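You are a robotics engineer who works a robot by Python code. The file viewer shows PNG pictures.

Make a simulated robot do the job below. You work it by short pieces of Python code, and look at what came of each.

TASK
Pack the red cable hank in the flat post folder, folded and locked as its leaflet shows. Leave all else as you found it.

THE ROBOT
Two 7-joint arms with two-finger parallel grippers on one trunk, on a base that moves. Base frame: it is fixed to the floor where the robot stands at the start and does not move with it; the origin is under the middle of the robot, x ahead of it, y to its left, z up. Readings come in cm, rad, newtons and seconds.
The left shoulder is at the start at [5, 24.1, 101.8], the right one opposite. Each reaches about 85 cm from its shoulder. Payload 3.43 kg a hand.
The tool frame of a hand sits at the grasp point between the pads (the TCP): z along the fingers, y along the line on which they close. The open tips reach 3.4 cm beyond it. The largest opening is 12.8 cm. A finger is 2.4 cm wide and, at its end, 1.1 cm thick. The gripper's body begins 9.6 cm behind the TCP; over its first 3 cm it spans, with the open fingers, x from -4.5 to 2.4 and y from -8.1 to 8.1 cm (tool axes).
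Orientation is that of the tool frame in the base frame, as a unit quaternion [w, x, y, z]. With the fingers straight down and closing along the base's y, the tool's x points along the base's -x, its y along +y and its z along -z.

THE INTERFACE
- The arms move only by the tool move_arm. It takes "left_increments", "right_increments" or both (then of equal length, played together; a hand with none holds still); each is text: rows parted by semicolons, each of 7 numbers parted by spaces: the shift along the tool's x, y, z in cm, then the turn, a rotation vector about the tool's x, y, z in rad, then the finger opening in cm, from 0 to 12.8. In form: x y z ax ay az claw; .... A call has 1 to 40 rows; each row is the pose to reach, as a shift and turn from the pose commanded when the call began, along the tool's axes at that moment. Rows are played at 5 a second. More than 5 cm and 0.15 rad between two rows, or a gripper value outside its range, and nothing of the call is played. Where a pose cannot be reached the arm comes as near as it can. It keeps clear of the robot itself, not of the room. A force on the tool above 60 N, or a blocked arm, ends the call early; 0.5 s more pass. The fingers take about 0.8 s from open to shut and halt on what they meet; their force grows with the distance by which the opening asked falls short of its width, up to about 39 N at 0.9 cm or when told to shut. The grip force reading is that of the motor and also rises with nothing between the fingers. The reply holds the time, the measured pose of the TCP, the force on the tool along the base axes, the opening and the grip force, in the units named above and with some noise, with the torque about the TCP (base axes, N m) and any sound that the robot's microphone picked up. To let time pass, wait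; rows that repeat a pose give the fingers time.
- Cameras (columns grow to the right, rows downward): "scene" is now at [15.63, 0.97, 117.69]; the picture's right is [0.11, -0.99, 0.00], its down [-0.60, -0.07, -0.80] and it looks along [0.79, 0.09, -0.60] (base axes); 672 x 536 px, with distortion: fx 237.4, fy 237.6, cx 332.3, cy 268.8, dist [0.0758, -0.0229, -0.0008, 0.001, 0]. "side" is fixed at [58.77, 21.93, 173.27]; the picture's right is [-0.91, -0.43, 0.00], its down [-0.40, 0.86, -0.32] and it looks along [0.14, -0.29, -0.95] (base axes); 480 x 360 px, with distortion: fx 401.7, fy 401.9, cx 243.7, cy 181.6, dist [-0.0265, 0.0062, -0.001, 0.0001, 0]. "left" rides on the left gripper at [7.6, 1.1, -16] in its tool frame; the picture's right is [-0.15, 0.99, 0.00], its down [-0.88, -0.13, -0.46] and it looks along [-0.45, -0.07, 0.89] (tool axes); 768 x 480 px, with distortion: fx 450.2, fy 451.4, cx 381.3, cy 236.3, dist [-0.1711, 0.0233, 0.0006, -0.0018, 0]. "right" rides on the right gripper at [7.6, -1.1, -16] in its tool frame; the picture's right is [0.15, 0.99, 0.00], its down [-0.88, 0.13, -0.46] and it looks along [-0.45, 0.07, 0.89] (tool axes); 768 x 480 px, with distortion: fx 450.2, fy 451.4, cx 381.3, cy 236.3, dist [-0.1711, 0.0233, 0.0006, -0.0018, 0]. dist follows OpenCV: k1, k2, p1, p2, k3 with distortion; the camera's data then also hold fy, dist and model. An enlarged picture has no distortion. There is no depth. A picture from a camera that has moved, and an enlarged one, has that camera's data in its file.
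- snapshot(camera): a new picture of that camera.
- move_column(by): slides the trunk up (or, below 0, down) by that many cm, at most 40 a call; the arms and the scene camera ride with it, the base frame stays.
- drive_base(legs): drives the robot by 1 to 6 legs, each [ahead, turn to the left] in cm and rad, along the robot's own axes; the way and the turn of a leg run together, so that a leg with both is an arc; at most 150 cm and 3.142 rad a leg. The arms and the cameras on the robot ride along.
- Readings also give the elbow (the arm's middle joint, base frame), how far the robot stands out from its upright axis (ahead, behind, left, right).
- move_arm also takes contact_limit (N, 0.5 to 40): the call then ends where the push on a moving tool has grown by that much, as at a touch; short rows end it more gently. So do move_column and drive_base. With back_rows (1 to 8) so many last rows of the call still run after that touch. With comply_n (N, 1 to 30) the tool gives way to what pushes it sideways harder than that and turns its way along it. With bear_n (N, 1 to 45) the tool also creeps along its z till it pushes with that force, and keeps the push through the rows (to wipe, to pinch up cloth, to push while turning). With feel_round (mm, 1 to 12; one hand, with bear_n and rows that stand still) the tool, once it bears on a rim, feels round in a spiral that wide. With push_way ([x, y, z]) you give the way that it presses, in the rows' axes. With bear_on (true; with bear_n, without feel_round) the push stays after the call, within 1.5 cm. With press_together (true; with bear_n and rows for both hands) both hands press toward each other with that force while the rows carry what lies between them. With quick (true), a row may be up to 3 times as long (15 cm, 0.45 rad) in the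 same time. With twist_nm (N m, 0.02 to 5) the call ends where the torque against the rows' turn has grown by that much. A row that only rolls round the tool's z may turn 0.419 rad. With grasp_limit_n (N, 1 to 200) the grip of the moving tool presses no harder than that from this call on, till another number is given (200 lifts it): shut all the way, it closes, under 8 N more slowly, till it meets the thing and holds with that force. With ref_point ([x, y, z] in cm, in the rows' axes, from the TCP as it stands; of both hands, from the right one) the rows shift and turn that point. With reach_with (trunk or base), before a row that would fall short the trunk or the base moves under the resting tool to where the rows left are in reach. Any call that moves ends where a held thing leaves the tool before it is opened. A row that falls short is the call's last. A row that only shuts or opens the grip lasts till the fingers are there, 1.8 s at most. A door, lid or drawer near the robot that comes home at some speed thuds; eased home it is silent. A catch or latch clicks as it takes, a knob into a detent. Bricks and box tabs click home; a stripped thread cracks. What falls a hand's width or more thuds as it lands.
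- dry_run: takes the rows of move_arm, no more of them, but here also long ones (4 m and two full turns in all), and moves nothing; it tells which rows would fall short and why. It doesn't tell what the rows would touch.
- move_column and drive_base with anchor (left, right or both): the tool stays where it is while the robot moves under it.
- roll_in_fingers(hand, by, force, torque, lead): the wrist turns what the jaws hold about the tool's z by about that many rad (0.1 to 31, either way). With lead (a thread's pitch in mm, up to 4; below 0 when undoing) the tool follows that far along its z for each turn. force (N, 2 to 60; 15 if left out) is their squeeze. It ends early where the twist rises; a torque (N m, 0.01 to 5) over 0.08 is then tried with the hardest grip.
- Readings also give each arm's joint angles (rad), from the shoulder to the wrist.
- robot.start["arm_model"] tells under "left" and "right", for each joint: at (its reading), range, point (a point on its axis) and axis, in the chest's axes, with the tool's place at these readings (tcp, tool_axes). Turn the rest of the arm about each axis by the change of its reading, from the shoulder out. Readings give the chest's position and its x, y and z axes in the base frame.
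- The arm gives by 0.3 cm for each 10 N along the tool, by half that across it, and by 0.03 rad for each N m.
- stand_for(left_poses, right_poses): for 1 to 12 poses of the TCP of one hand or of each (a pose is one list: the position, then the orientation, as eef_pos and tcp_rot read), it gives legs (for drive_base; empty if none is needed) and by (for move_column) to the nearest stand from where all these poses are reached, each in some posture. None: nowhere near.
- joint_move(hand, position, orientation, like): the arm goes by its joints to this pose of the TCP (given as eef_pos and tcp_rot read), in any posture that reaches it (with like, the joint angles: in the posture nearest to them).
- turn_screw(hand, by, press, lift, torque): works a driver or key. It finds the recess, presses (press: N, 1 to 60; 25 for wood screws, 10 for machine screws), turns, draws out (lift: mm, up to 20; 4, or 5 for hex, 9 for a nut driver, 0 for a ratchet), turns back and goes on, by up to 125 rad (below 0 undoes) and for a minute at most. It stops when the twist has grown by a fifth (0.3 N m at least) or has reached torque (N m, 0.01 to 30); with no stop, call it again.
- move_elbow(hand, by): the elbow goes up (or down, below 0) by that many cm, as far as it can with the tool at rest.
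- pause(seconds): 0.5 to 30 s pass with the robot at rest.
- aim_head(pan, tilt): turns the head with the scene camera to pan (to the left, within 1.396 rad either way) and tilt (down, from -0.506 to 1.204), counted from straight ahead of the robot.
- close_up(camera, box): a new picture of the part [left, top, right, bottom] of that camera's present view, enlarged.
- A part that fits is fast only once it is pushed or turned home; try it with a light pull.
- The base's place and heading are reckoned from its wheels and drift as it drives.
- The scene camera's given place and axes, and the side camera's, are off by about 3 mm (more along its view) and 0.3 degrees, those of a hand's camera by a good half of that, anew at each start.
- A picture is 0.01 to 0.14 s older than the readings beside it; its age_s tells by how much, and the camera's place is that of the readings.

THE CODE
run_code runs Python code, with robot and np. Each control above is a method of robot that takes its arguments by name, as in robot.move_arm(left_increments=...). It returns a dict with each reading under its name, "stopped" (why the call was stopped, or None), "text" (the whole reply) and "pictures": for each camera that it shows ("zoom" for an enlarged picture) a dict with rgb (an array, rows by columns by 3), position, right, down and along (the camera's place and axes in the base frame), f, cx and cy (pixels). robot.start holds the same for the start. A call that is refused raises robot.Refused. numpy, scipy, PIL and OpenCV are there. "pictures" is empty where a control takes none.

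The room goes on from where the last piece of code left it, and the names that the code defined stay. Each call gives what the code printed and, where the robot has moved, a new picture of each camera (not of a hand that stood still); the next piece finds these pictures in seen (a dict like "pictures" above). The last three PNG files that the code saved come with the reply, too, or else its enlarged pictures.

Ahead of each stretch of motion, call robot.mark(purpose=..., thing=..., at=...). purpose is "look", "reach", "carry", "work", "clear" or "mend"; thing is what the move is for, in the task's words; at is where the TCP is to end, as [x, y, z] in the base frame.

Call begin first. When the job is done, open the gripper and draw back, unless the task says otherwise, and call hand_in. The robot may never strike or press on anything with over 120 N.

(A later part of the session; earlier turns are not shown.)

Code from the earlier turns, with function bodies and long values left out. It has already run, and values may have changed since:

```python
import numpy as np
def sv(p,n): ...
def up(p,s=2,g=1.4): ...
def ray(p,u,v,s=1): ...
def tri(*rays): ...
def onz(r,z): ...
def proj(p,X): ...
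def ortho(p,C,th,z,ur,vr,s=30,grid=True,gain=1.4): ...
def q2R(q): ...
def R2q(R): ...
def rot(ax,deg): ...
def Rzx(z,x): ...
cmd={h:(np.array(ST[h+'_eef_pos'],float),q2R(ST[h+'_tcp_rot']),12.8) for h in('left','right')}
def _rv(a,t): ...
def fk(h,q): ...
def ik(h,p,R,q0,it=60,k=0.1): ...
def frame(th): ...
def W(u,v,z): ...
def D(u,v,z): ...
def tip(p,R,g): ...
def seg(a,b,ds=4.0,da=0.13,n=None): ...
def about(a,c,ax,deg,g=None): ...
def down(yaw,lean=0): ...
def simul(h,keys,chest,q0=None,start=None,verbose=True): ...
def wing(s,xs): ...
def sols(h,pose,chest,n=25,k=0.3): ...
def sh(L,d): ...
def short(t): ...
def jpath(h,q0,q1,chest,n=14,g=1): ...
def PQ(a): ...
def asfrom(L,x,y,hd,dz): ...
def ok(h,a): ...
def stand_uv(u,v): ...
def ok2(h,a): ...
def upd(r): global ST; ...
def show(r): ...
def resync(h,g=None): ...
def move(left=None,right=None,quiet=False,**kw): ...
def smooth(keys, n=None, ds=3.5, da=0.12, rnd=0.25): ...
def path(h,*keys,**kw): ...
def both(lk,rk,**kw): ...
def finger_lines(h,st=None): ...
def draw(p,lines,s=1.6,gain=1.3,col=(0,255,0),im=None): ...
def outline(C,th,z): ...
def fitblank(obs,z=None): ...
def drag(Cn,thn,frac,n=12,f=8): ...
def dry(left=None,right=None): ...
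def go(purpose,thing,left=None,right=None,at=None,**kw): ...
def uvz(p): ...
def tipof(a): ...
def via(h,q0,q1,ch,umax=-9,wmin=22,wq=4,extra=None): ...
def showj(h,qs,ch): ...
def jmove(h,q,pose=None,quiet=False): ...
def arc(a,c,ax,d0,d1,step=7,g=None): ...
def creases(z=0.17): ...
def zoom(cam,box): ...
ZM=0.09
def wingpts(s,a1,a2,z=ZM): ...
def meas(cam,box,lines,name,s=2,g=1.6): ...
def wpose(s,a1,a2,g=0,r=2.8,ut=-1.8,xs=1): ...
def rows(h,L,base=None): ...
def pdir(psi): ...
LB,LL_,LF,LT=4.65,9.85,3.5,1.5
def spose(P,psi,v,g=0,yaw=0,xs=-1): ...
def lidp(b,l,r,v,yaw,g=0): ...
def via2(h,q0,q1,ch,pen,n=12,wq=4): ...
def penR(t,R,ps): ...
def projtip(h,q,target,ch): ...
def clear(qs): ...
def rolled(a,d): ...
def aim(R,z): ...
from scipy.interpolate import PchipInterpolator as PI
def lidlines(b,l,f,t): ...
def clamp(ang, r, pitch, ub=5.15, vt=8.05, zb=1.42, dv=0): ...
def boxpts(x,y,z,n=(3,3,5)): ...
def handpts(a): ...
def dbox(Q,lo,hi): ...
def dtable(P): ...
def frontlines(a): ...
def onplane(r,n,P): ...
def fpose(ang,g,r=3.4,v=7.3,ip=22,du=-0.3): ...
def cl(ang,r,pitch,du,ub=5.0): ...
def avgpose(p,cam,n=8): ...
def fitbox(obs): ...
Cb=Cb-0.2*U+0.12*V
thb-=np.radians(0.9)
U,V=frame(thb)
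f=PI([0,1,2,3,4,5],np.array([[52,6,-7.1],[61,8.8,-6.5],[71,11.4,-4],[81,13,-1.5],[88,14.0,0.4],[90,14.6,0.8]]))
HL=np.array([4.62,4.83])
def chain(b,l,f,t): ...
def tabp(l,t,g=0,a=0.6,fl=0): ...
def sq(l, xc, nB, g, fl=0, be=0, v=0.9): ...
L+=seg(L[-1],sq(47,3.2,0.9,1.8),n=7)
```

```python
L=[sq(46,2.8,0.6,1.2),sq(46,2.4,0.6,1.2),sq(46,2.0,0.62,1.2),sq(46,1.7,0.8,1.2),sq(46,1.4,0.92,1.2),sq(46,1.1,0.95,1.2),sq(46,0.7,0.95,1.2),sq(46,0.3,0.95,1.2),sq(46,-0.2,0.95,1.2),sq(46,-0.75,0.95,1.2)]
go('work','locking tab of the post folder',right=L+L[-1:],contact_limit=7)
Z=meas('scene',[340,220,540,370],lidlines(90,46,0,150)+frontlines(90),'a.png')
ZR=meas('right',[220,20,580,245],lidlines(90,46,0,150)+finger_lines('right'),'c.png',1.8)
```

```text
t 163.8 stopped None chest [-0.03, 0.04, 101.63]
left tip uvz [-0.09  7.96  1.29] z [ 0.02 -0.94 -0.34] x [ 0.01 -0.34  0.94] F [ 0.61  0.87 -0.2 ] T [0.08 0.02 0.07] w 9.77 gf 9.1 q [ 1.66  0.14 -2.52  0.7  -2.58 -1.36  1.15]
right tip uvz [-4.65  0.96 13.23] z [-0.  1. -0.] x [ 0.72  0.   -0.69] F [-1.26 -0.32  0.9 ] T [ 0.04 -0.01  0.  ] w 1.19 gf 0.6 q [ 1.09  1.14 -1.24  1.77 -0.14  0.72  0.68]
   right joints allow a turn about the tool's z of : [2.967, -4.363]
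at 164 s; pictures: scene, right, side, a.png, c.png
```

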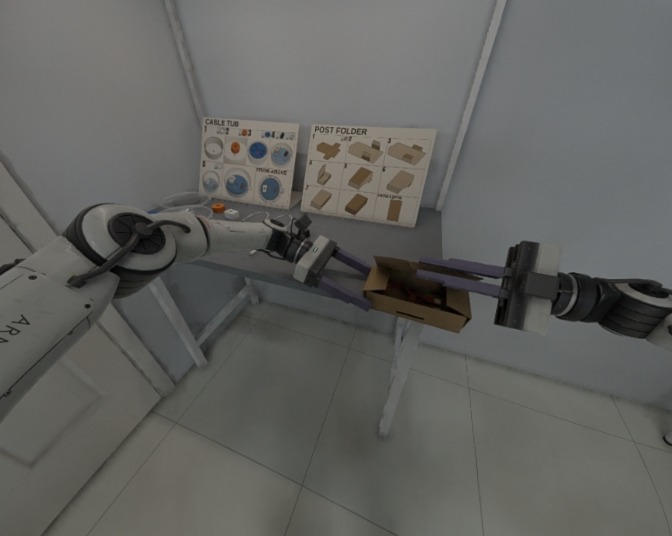

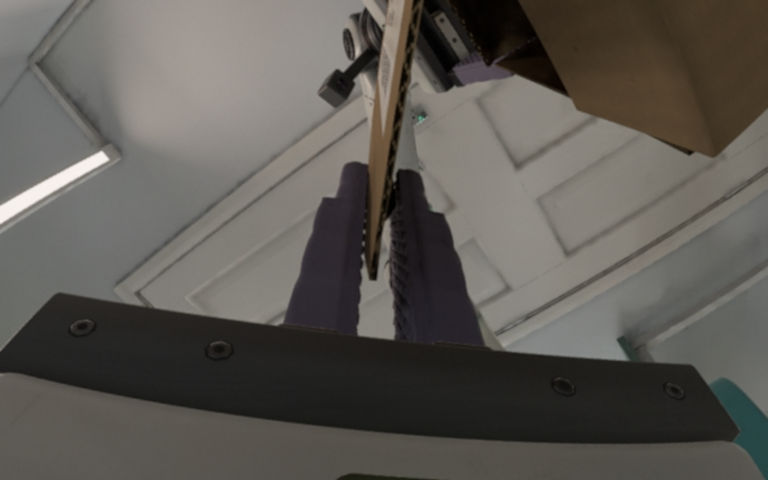

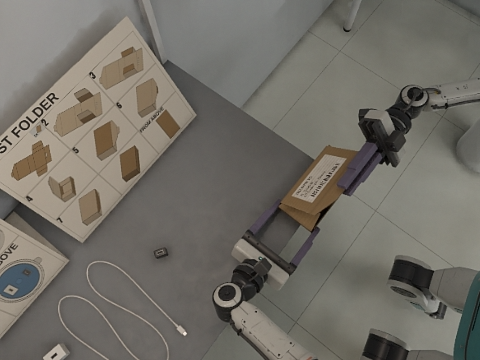

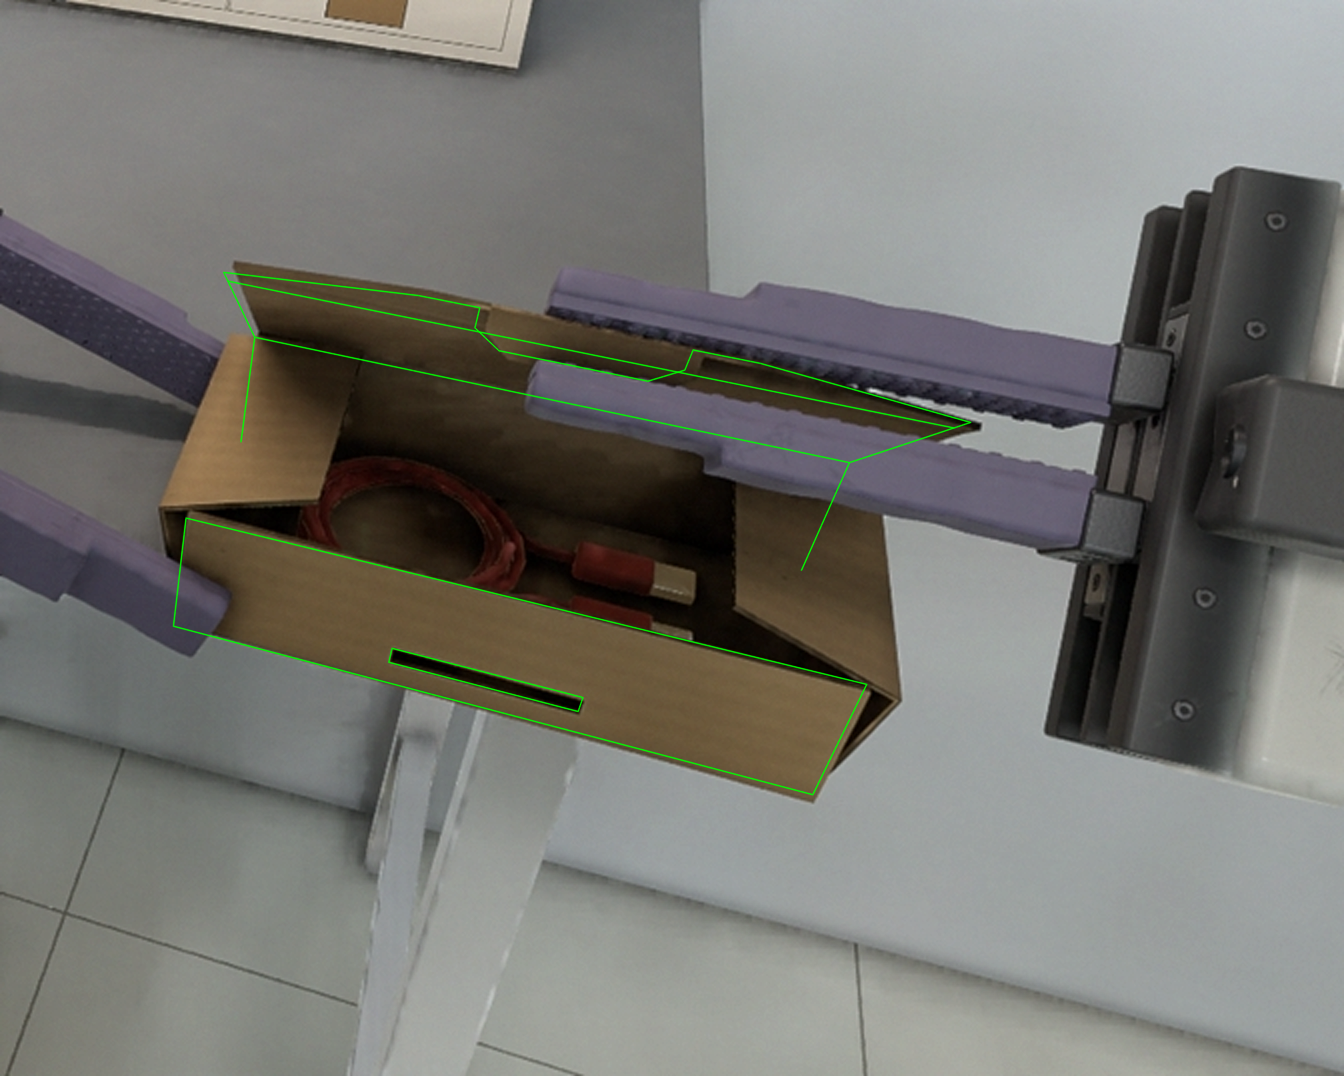

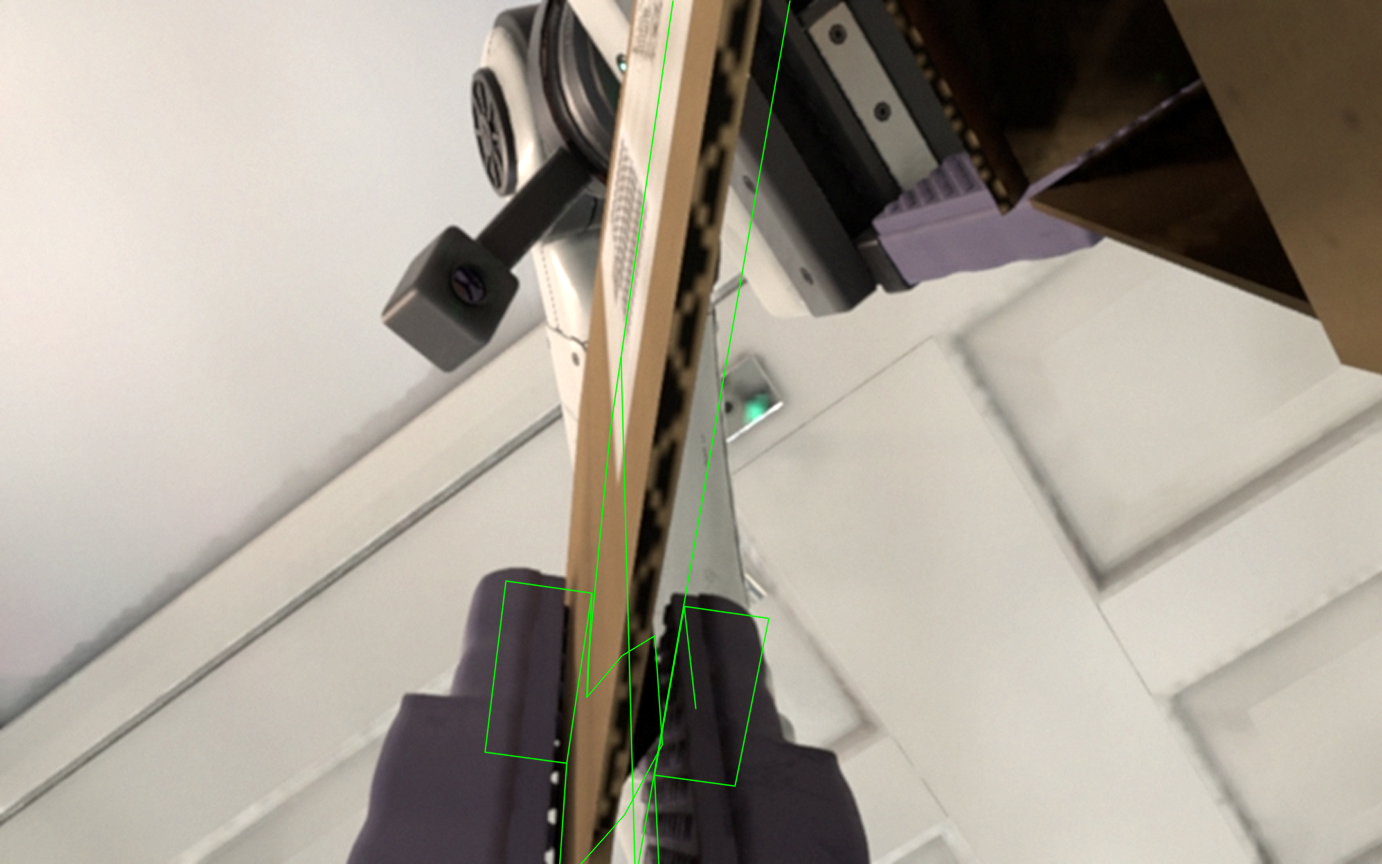

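```python
import inspect
print(LL_,LF,LT,HL,ZM)
L=lidlines(90,46,0,150)+frontlines(90)
meas('scene',[340,190,540,370],L,'a.png',1)
meas('left',[0,0,768,480],L,'b.png',1)
meas('right',[0,0,768,480],L,'c.png',1)
```

```text
9.85 3.5 1.5 [4.62 4.83] 0.09
at 164 s; pictures: a.png, b.png, c.png
```

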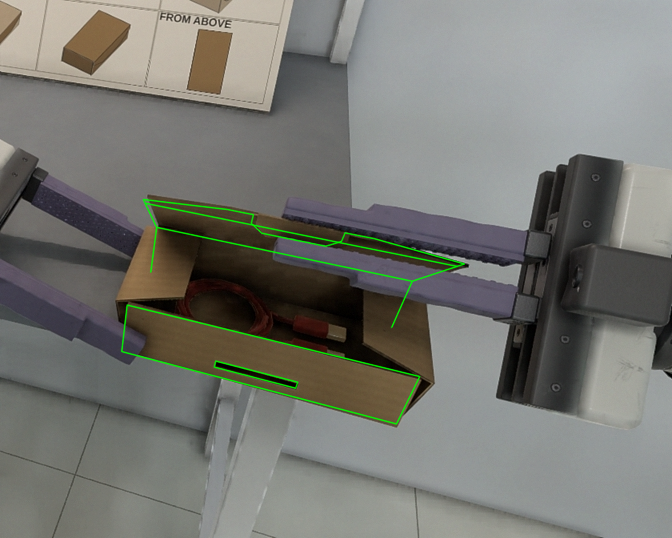

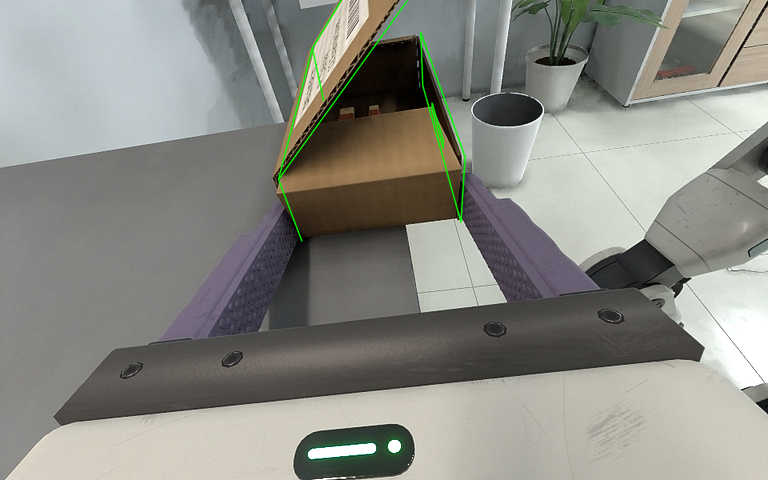

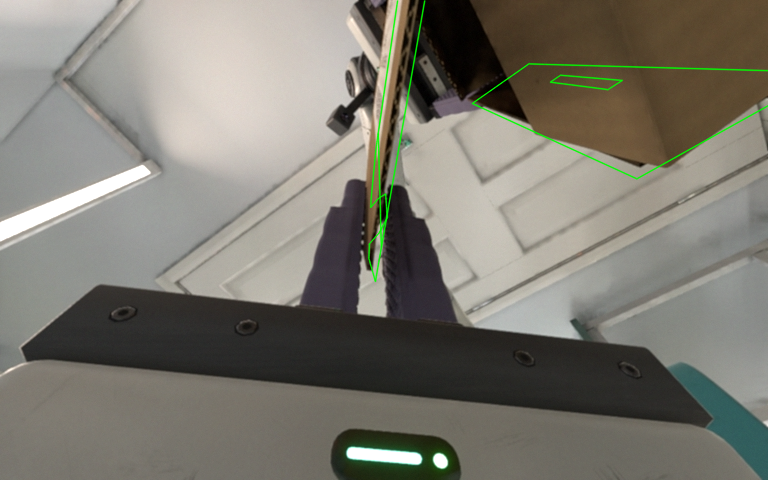

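```python
L=lidlines(90,46,0,150)
meas('right',[310,150,450,290],[],'a.png',1.5)
meas('scene',[400,235,470,295],[],'b.png',1.2)
p=robot.snapshot(camera='side')['pictures']['side']
print(proj(p,np.array([W(-4,0,13)])))
c=proj(p,np.array([W(-4,0,13)]))[0]
meas('side',[c[0]-60,c[1]-45,c[0]+60,c[1]+45],[],'c.png',1.6)
```

```text
[[343.33 185.75]]
at 164 s; pictures: a.png, b.png, c.png
```

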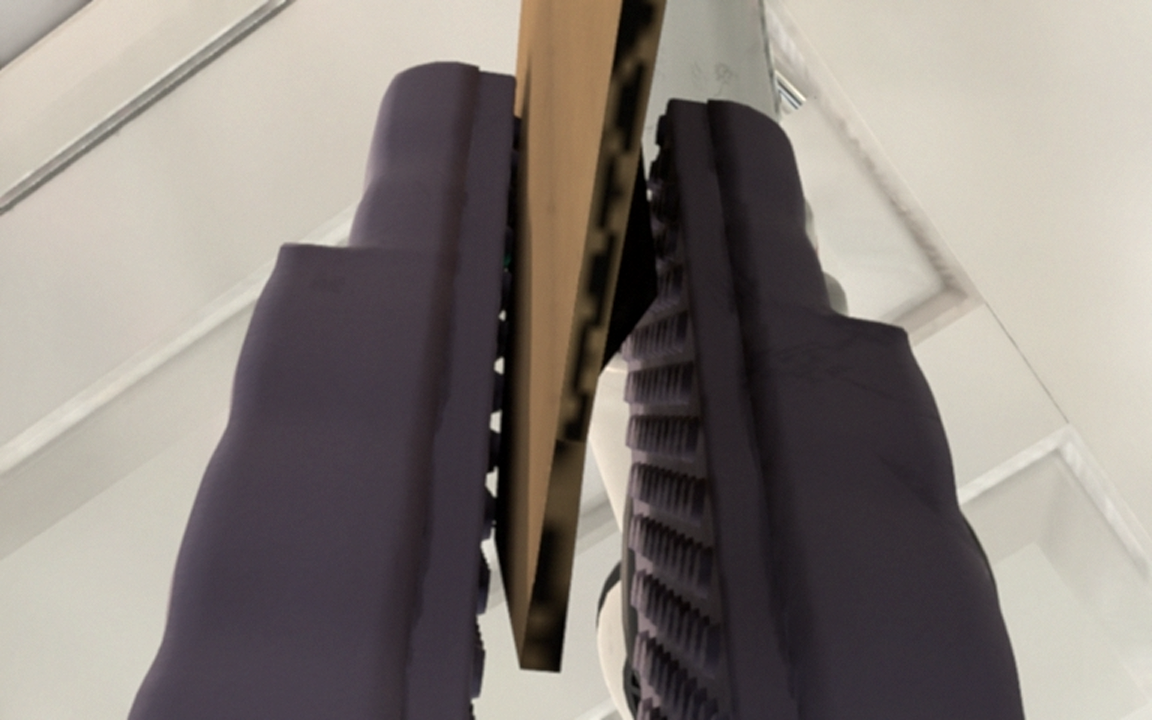

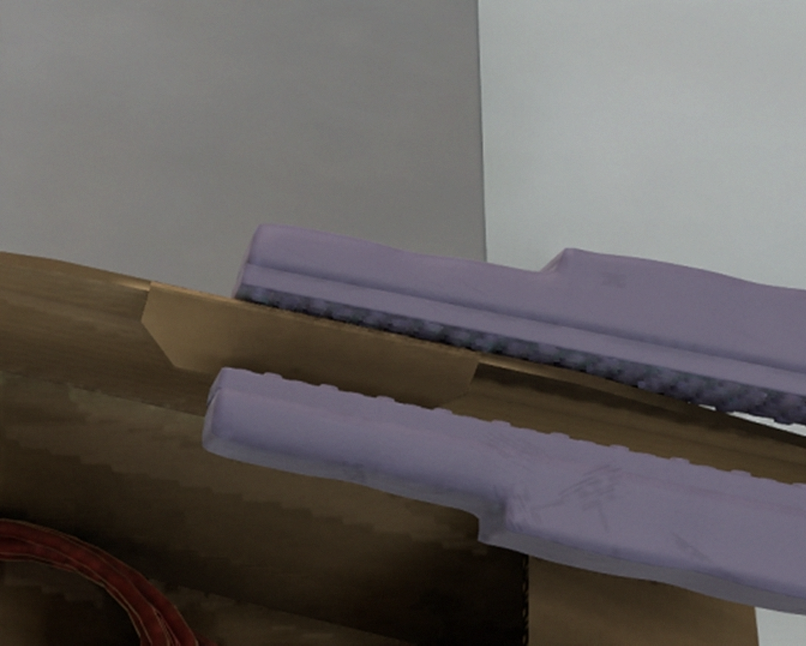

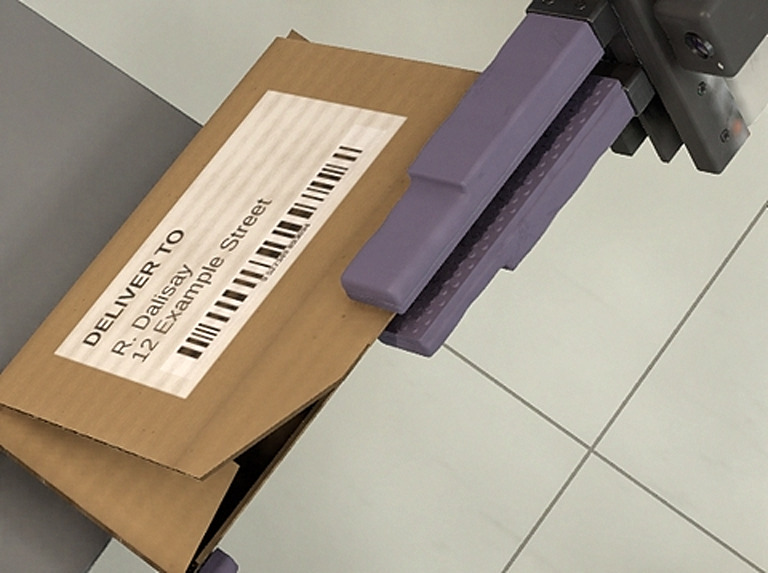

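```python
a=sq(46,-0.75,0.40,0.55)
L=seg(cmd['right'],a,n=2)+[a]*2
r=go('work','tab of the post folder',right=L)
meas('right',[310,150,450,290],[],'a.png',1.0)
meas('scene',[400,235,470,295],[],'b.png',1.0)
```

```text
t 164.9 stopped None chest [-0.03, 0.04, 101.62]
left tip uvz [-0.13  7.93  1.32] z [ 0.02 -0.94 -0.34] x [ 0.01 -0.34  0.94] F [-0.68 -0.17  0.1 ] T [ 0.03 -0.01  0.  ] w 9.77 gf 8.9 q [ 1.66  0.14 -2.52  0.69 -2.58 -1.36  1.15]
right tip uvz [-4.59  0.94 13.3 ] z [-0.  1.  0.] x [ 0.72  0.   -0.69] F [ 0.34  1.12 -0.7 ] T [ 0.01 -0.02 -0.02] w 0.59 gf 1.2 q [ 1.1   1.14 -1.24  1.77 -0.14  0.72  0.68]
   left_mean force : [-1.01, -0.69, 0.28]
   right_mean force : [0.73, 0.7, -0.29]
   right joints allow a turn about the tool's z of : [2.967, -4.363]
at 165 s; pictures: scene, right, side, a.png, b.png
```

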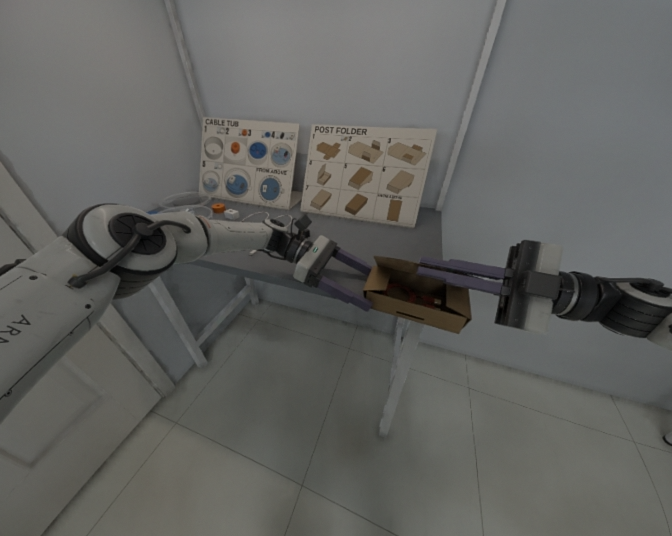

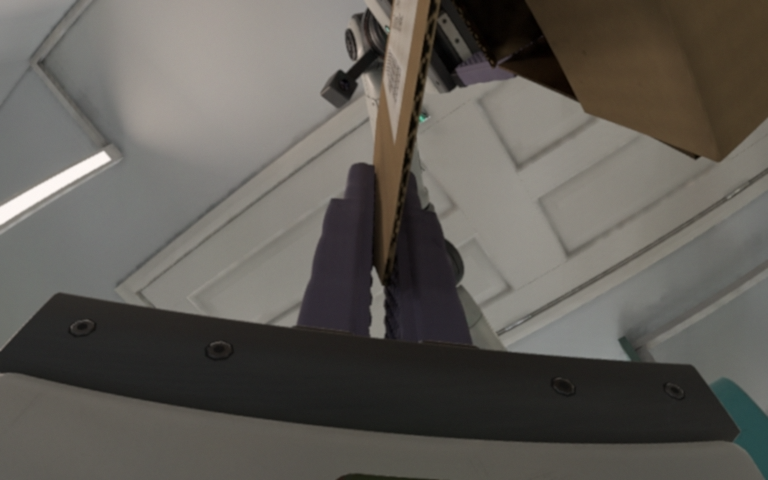

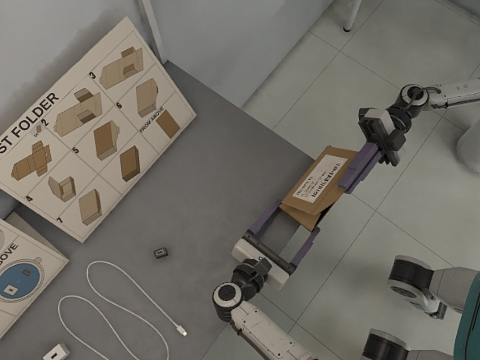

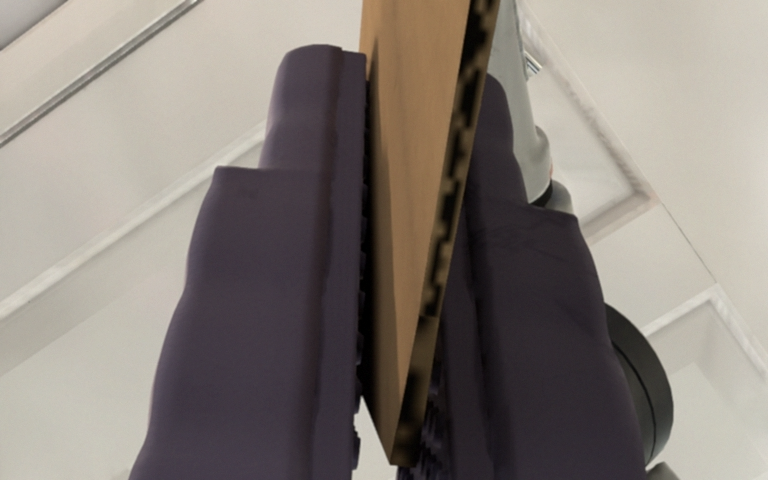

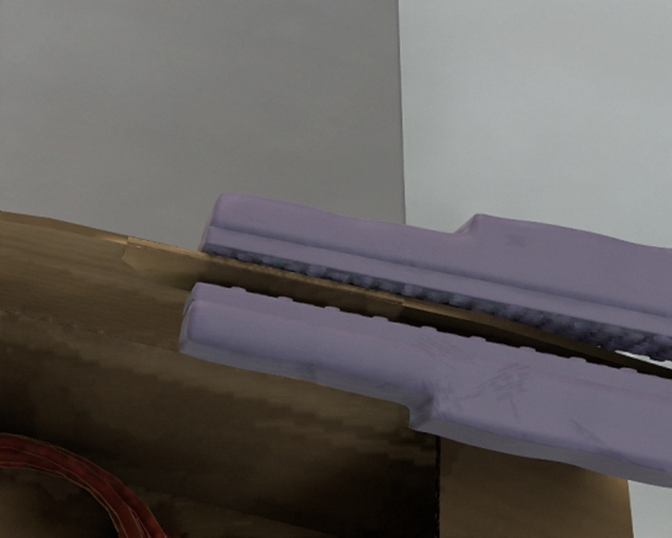

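```python
L=lidlines(90,46,0,170)
p=meas('right',[320,150,460,300],L+finger_lines('right'),'a.png',1.5)
sv(up(p,1.5,1.6),'b.png')
ch=chain(90,46,0,170)
for nm,P in [('hinge',ch[2]-9.2*V),('corner',ch[2]+1.25*pdir(136)-9.2*V)]:
    print(nm,(proj(p,np.array([P]))[0]+0.5)*1.5-0.5)
pR=p
p=meas('side',[300,140,380,215],L+finger_lines('right'),'c.png',2.2)
```

```text
hinge [582.64 492.22]
corner [544.78 700.65]
at 165 s; pictures: a.png, b.png, c.png
```

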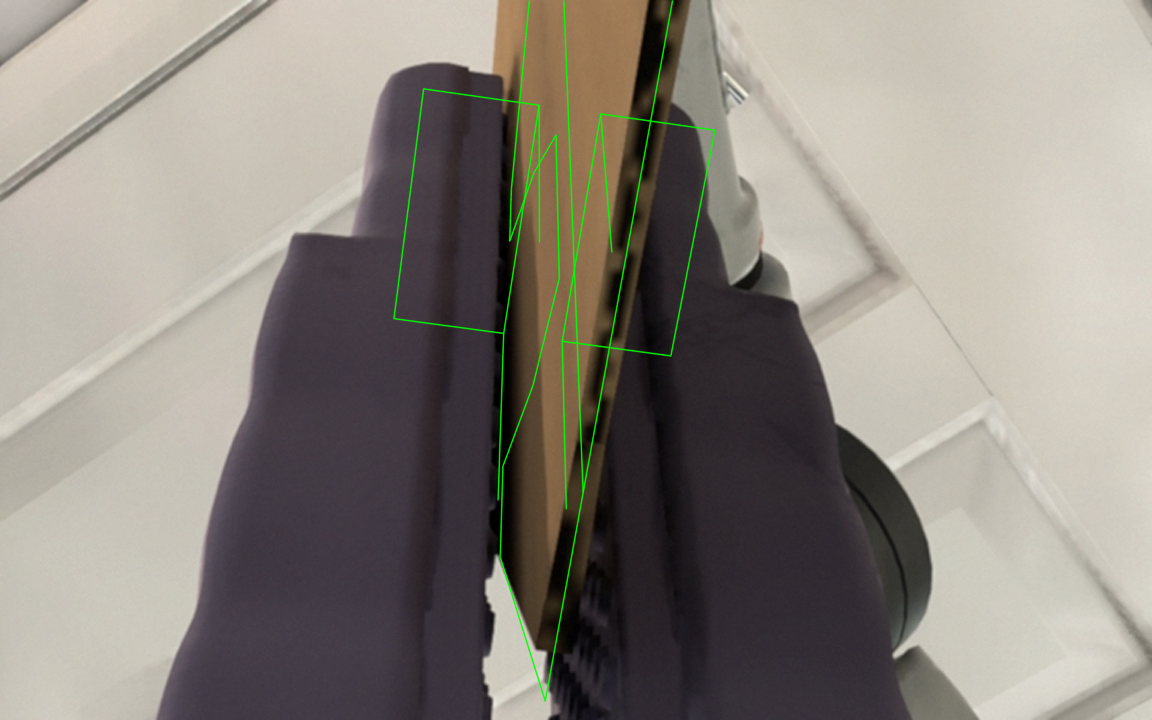

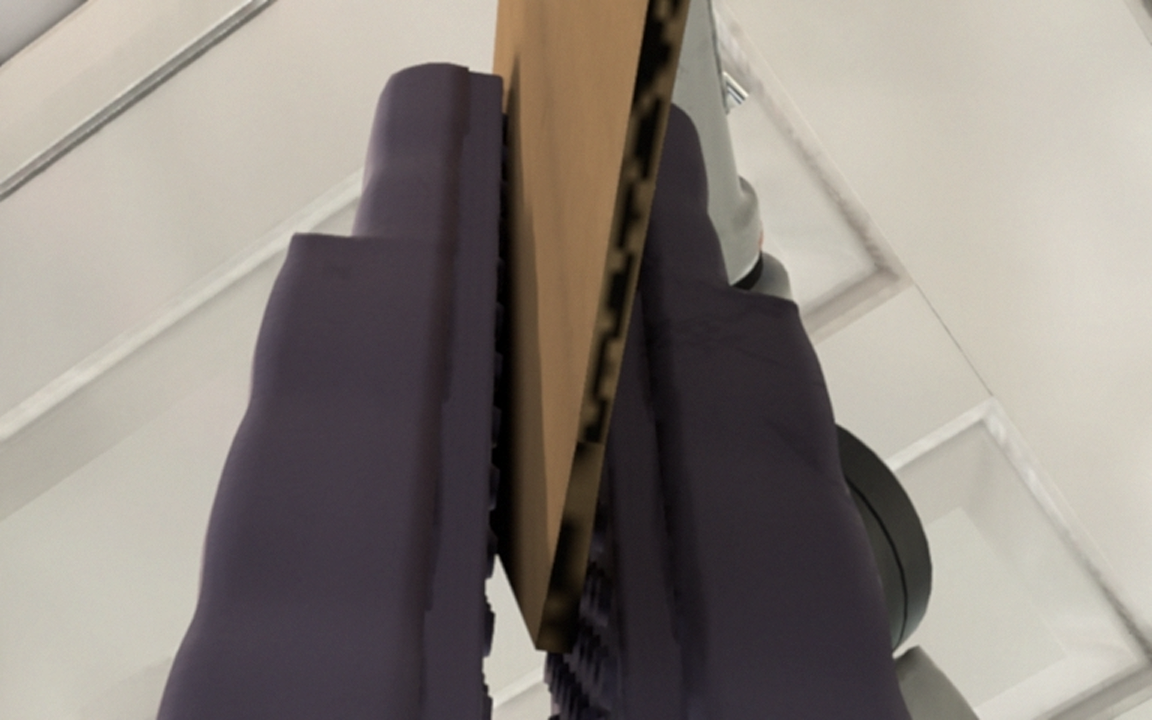

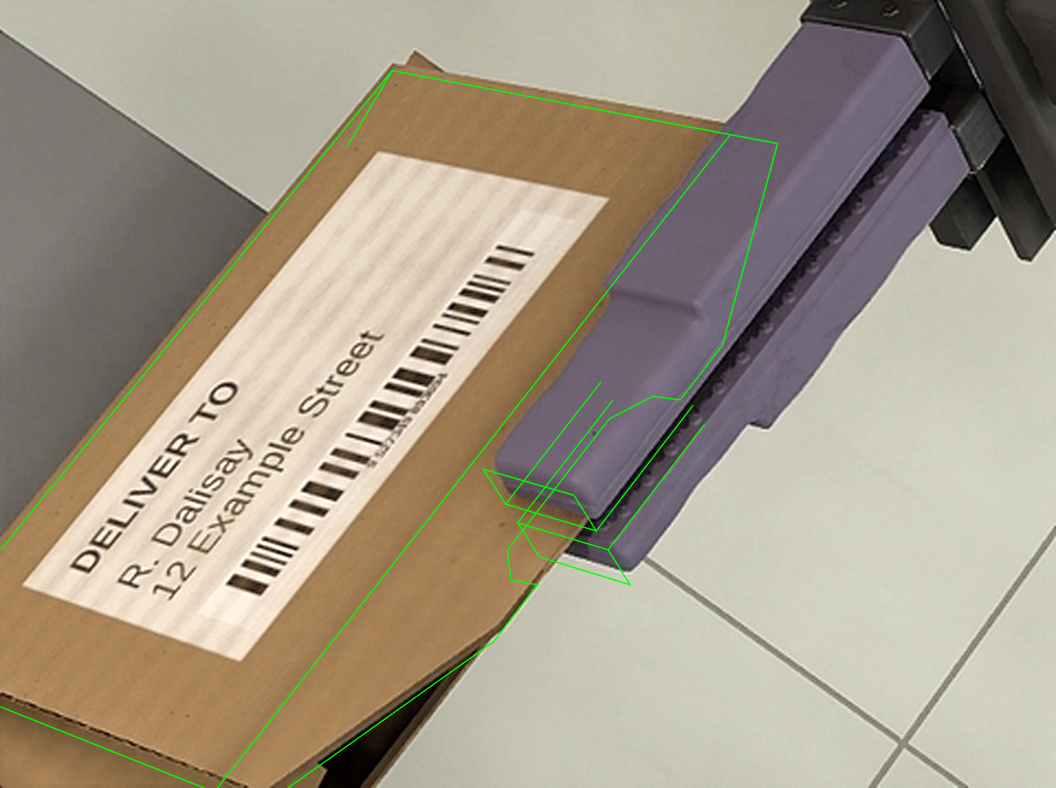

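```python
def fp(l,fl,g=0.2,cen=0.08,xc=-0.75,dl=-0.1,v=0.9):
    # gripper on the flap, turning about the hinge (dl: hinge correction along the lid)
    psi=90+l+fl; H=chain(90,l,0,0)[2]+dl*pdir(90+l)
    return spose(H+(LF-dl+xc)*pdir(psi)+cen*pdir(psi+90),psi,v,g)
L=[fp(46,f,0.2,0.10) for f in [1,4,9,15,22,29,36,43,50,56,60]]
L2=[fp(46-2*i/9,f) for i,f in enumerate([65,72,79,86,93,100,106,112,116,118])]
print(dry(right=L+L2)['text'])
r=go('work','closing flap of the post folder',right=L,at=L2[-1][0],contact_limit=9)
LLn=lidlines(90,46,58,180)
p=meas('right',[250,100,560,300],LLn,'a.png',1.0)
meas('scene',[340,220,540,370],LLn+frontlines(90),'b.png',1.2)
```

```text
every row is in reach
t 167.5 stopped None chest [-0.02, 0.04, 101.63]
left tip uvz [-0.05  7.93  1.31] z [ 0.02 -0.94 -0.34] x [ 0.01 -0.34  0.94] F [ 0.34 -0.95  0.6 ] T [-0.03 -0.04  0.17] w 9.76 gf 8.5 q [ 1.66  0.14 -2.52  0.7  -2.58 -1.35  1.15]
right tip uvz [-4.96  1.01 10.72] z [0. 1. 0.] x [ 0.96 -0.    0.27] F [-0.56  0.99  0.  ] T [ 0.15  0.11 -0.07] w 0.27 gf 39.1 q [ 0.85  1.09 -1.    1.77 -0.28  0.73 -0.32]
   right joints allow a turn about the tool's z of : [4.014, -3.316]
at 167 s; pictures: scene, right, side, a.png, b.png
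```

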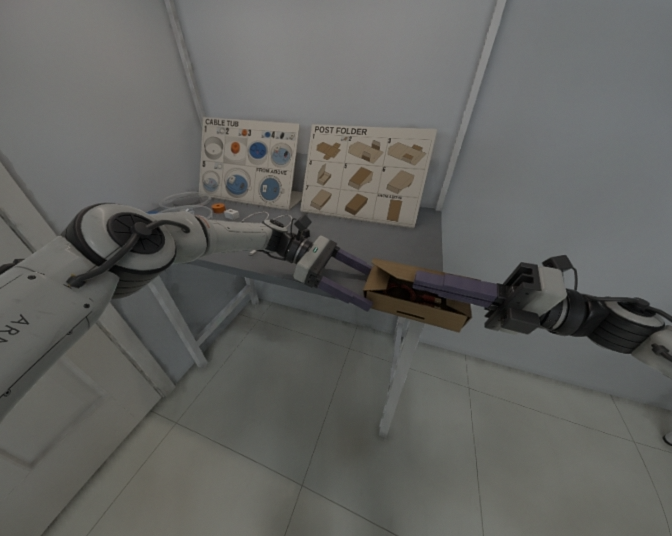

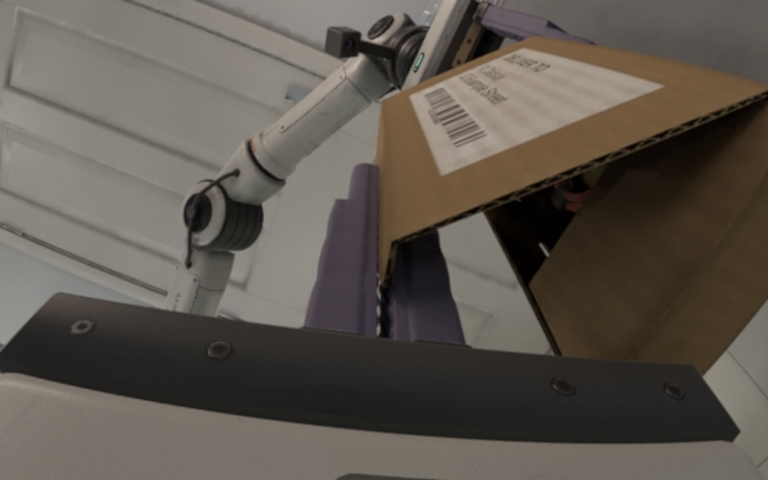

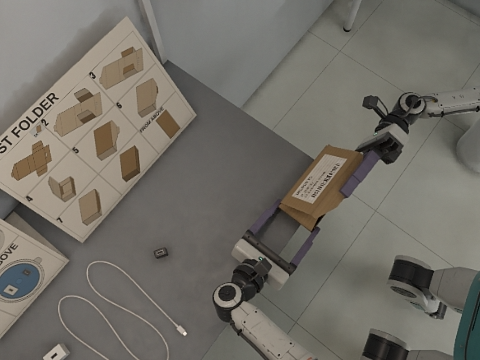

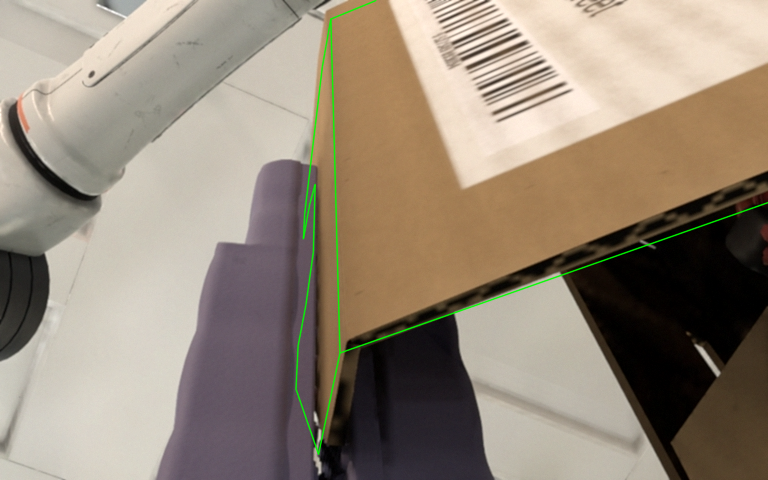

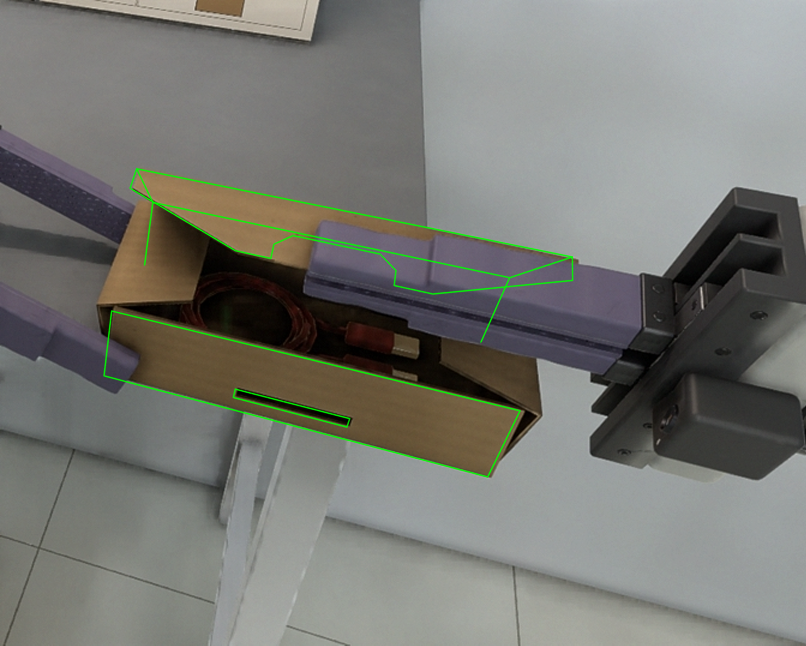

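```python
L2=[fp(46-1*i/9,f,0.2,0.10) for i,f in enumerate([65,72,79,86,93,100,106,112,116,118])]
r=go(None,None,right=L2,contact_limit=9)
LLn=lidlines(90,45,116,180)
p=meas('right',[250,100,700,380],LLn,'a.png',1.0)
meas('scene',[340,220,540,370],LLn+frontlines(90),'b.png',1.2)
meas('left',[200,0,660,288],LLn+frontlines(90),'c.png',1.0)
```

```text
t 169.9 stopped None chest [-0.03, 0.04, 101.63]
left tip uvz [-0.08  7.91  1.29] z [ 0.02 -0.94 -0.34] x [ 0.01 -0.34  0.94] F [ 1.53 -2.4   0.9 ] T [-0.01  0.06  0.1 ] w 9.76 gf 8.3 q [ 1.66  0.14 -2.52  0.7  -2.58 -1.35  1.15]
right tip uvz [-3.14  0.97  8.9 ] z [-0.    1.    0.01] x [ 0.29 -0.01  0.96] F [-1.38  1.4   1.  ] T [0.32 0.02 0.17] w 0.27 gf 38.9 q [ 0.68  0.96 -0.76  1.65 -0.5   0.84 -1.21]
   right joints allow a turn about the tool's z of : [5.061, -2.094]
at 170 s; pictures: scene, right, side, a.png, b.png, c.png
```

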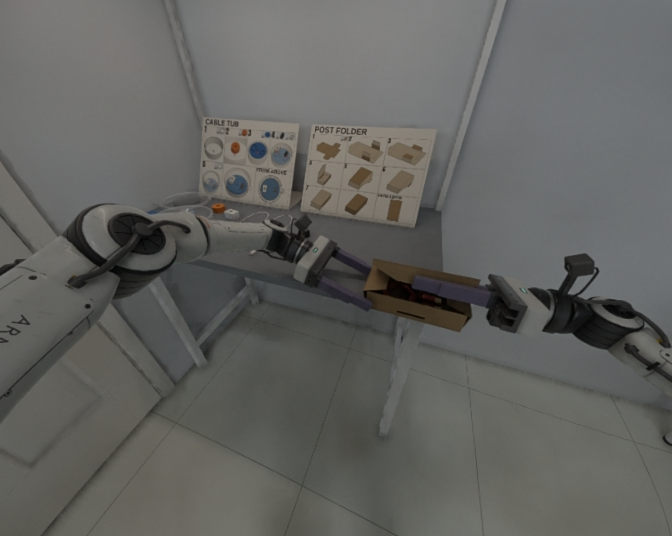

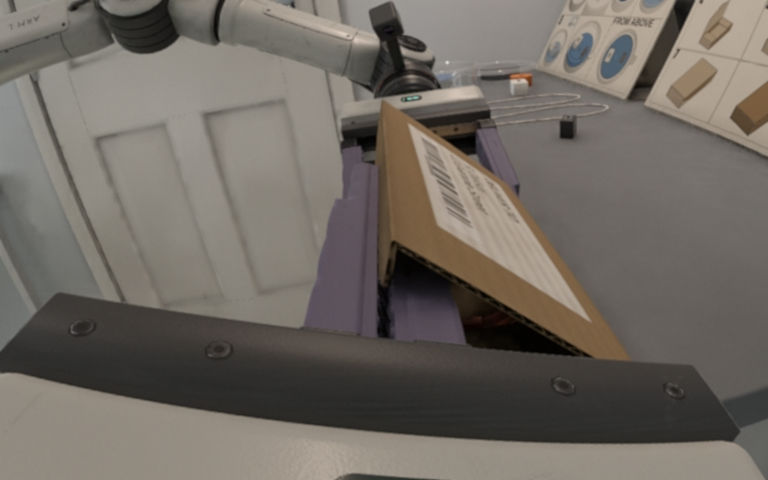

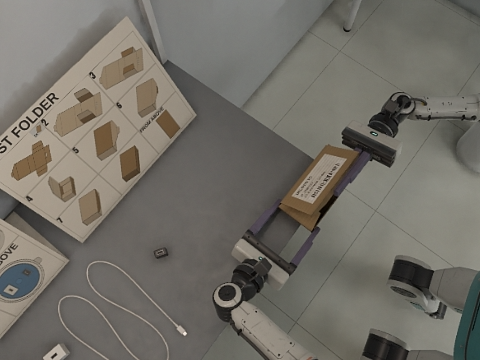

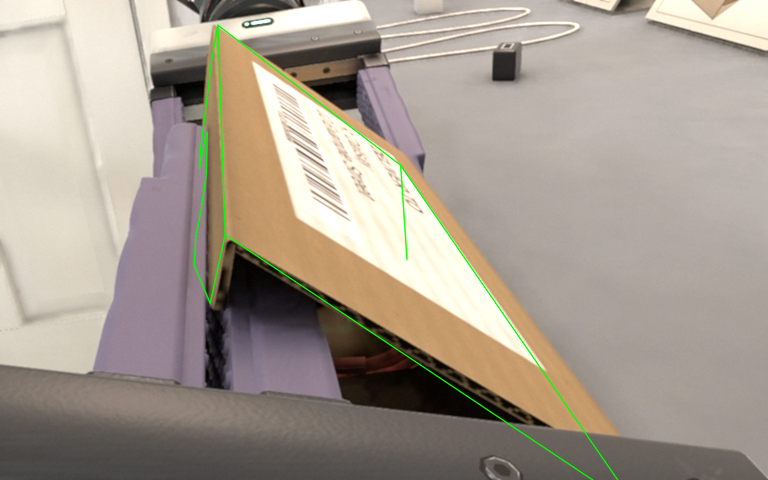

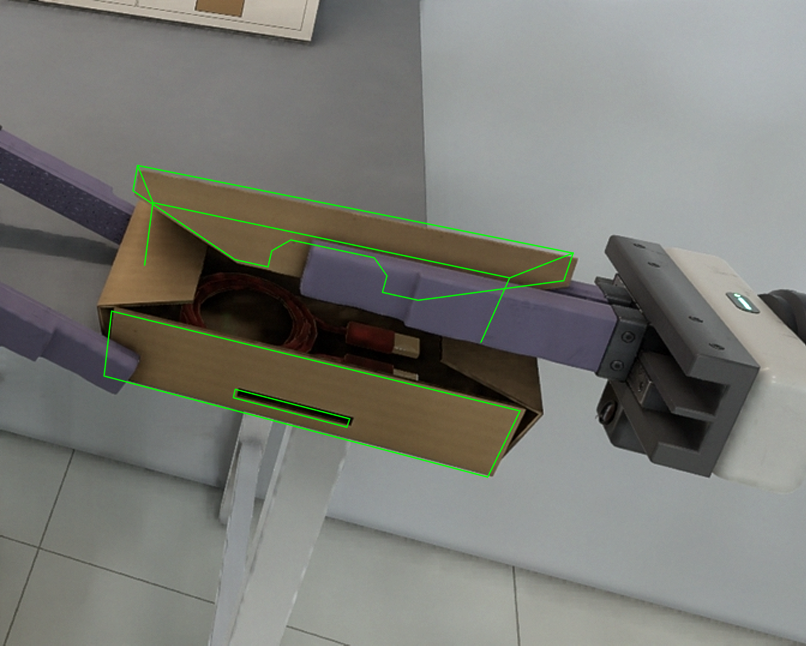

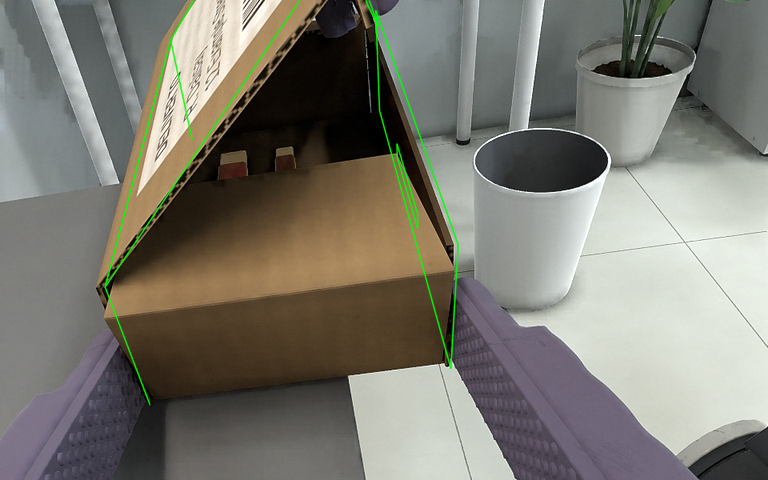

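```python
def vb(l,f,a=2.8,psr=145,v=0.0,cl=0.0,ew=1.2,HLx=None):
    # two fingers as a V block on the knee: pad edges touch the lid (A) and the flap (B, a from its hinge). psr: hand angle from the lid's direction
    H=chain(90,l,0,0)[2] if HLx is None else HLx
    pl=90+l; psi=pl+psr
    B=H+a*pdir(pl+f)+0.08*pdir(pl+f-90)
    y=pdir(psi+90); n=pdir(pl-90)
    g=((H+0.08*n-B)@n)/(y@n)
    return spose(B+g/2*y-(ew+cl)*pdir(psi),psi,v,g)
k1=fp(45,118,3.9,-1.72)
k2=fp(45,118,3.9,-1.72,v=-10.6)
k3=vb(46,57,v=-10.3,cl=0.8,psr=138)
print(tipof(k1),tipof(k2),tipof(k3),k3[2])
L=seg(cmd['right'],k1,n=4)+smooth([k1,k2,k3],ds=3.0,rnd=0.15)
for x in L: print(tipof(x),round(x[2],2))
r=go('clear','closing flap of the post folder',right=L)
LLn=lidlines(90,46,57,95)
pR=meas('right',[280,80,540,242],LLn,'a.png',1.5)
pS=meas('scene',[360,240,480,340],LLn+frontlines(90),'b.png',1.5)
```

```text
[-4.75  0.9   9.5 ] [ -4.75 -10.6    9.5 ] [ -3.75 -10.3   13.23] 3.2089390730993044
[-3.45  0.9   9.1 ] 1.12
[-3.88  0.9   9.24] 2.05
[-4.32  0.9   9.37] 2.98
[-4.75  0.9   9.5 ] 3.9
[-4.75 -0.98  9.5 ] 3.9
[-4.75 -3.06  9.5 ] 3.9
[-4.75 -5.44  9.5 ] 3.9
[-4.75 -8.1   9.5 ] 3.9
[ -4.71 -10.48   9.65] 3.87
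[ -4.44 -10.51  10.67] 3.68
[ -4.18 -10.43  11.63] 3.5
[ -3.95 -10.36  12.47] 3.35
[ -3.75 -10.3   13.23] 3.21
t 173.1 stopped None chest [-0.03, 0.04, 101.62]
left tip uvz [-0.11  7.96  1.29] z [ 0.02 -0.94 -0.35] x [ 0.01 -0.35  0.94] F [ 0.83 -0.41 -0.1 ] T [0.06 0.04 0.  ] w 9.76 gf 8.0 q [ 1.66  0.14 -2.52  0.69 -2.58 -1.36  1.15]
right tip uvz [ -3.71 -10.36  13.15] z [ 0.  1. -0.] x [-0.07  0.    1.  ] F [0.48 0.53 0.2 ] T [ 0.02 -0.   -0.05] w 3.19 gf 0.0 q [ 0.53  1.2  -0.52  1.64 -0.35  1.07 -1.58]
   right joints allow a turn about the tool's z of : [4.887, -1.92]
at 173 s; pictures: scene, right, side, a.png, b.png
```

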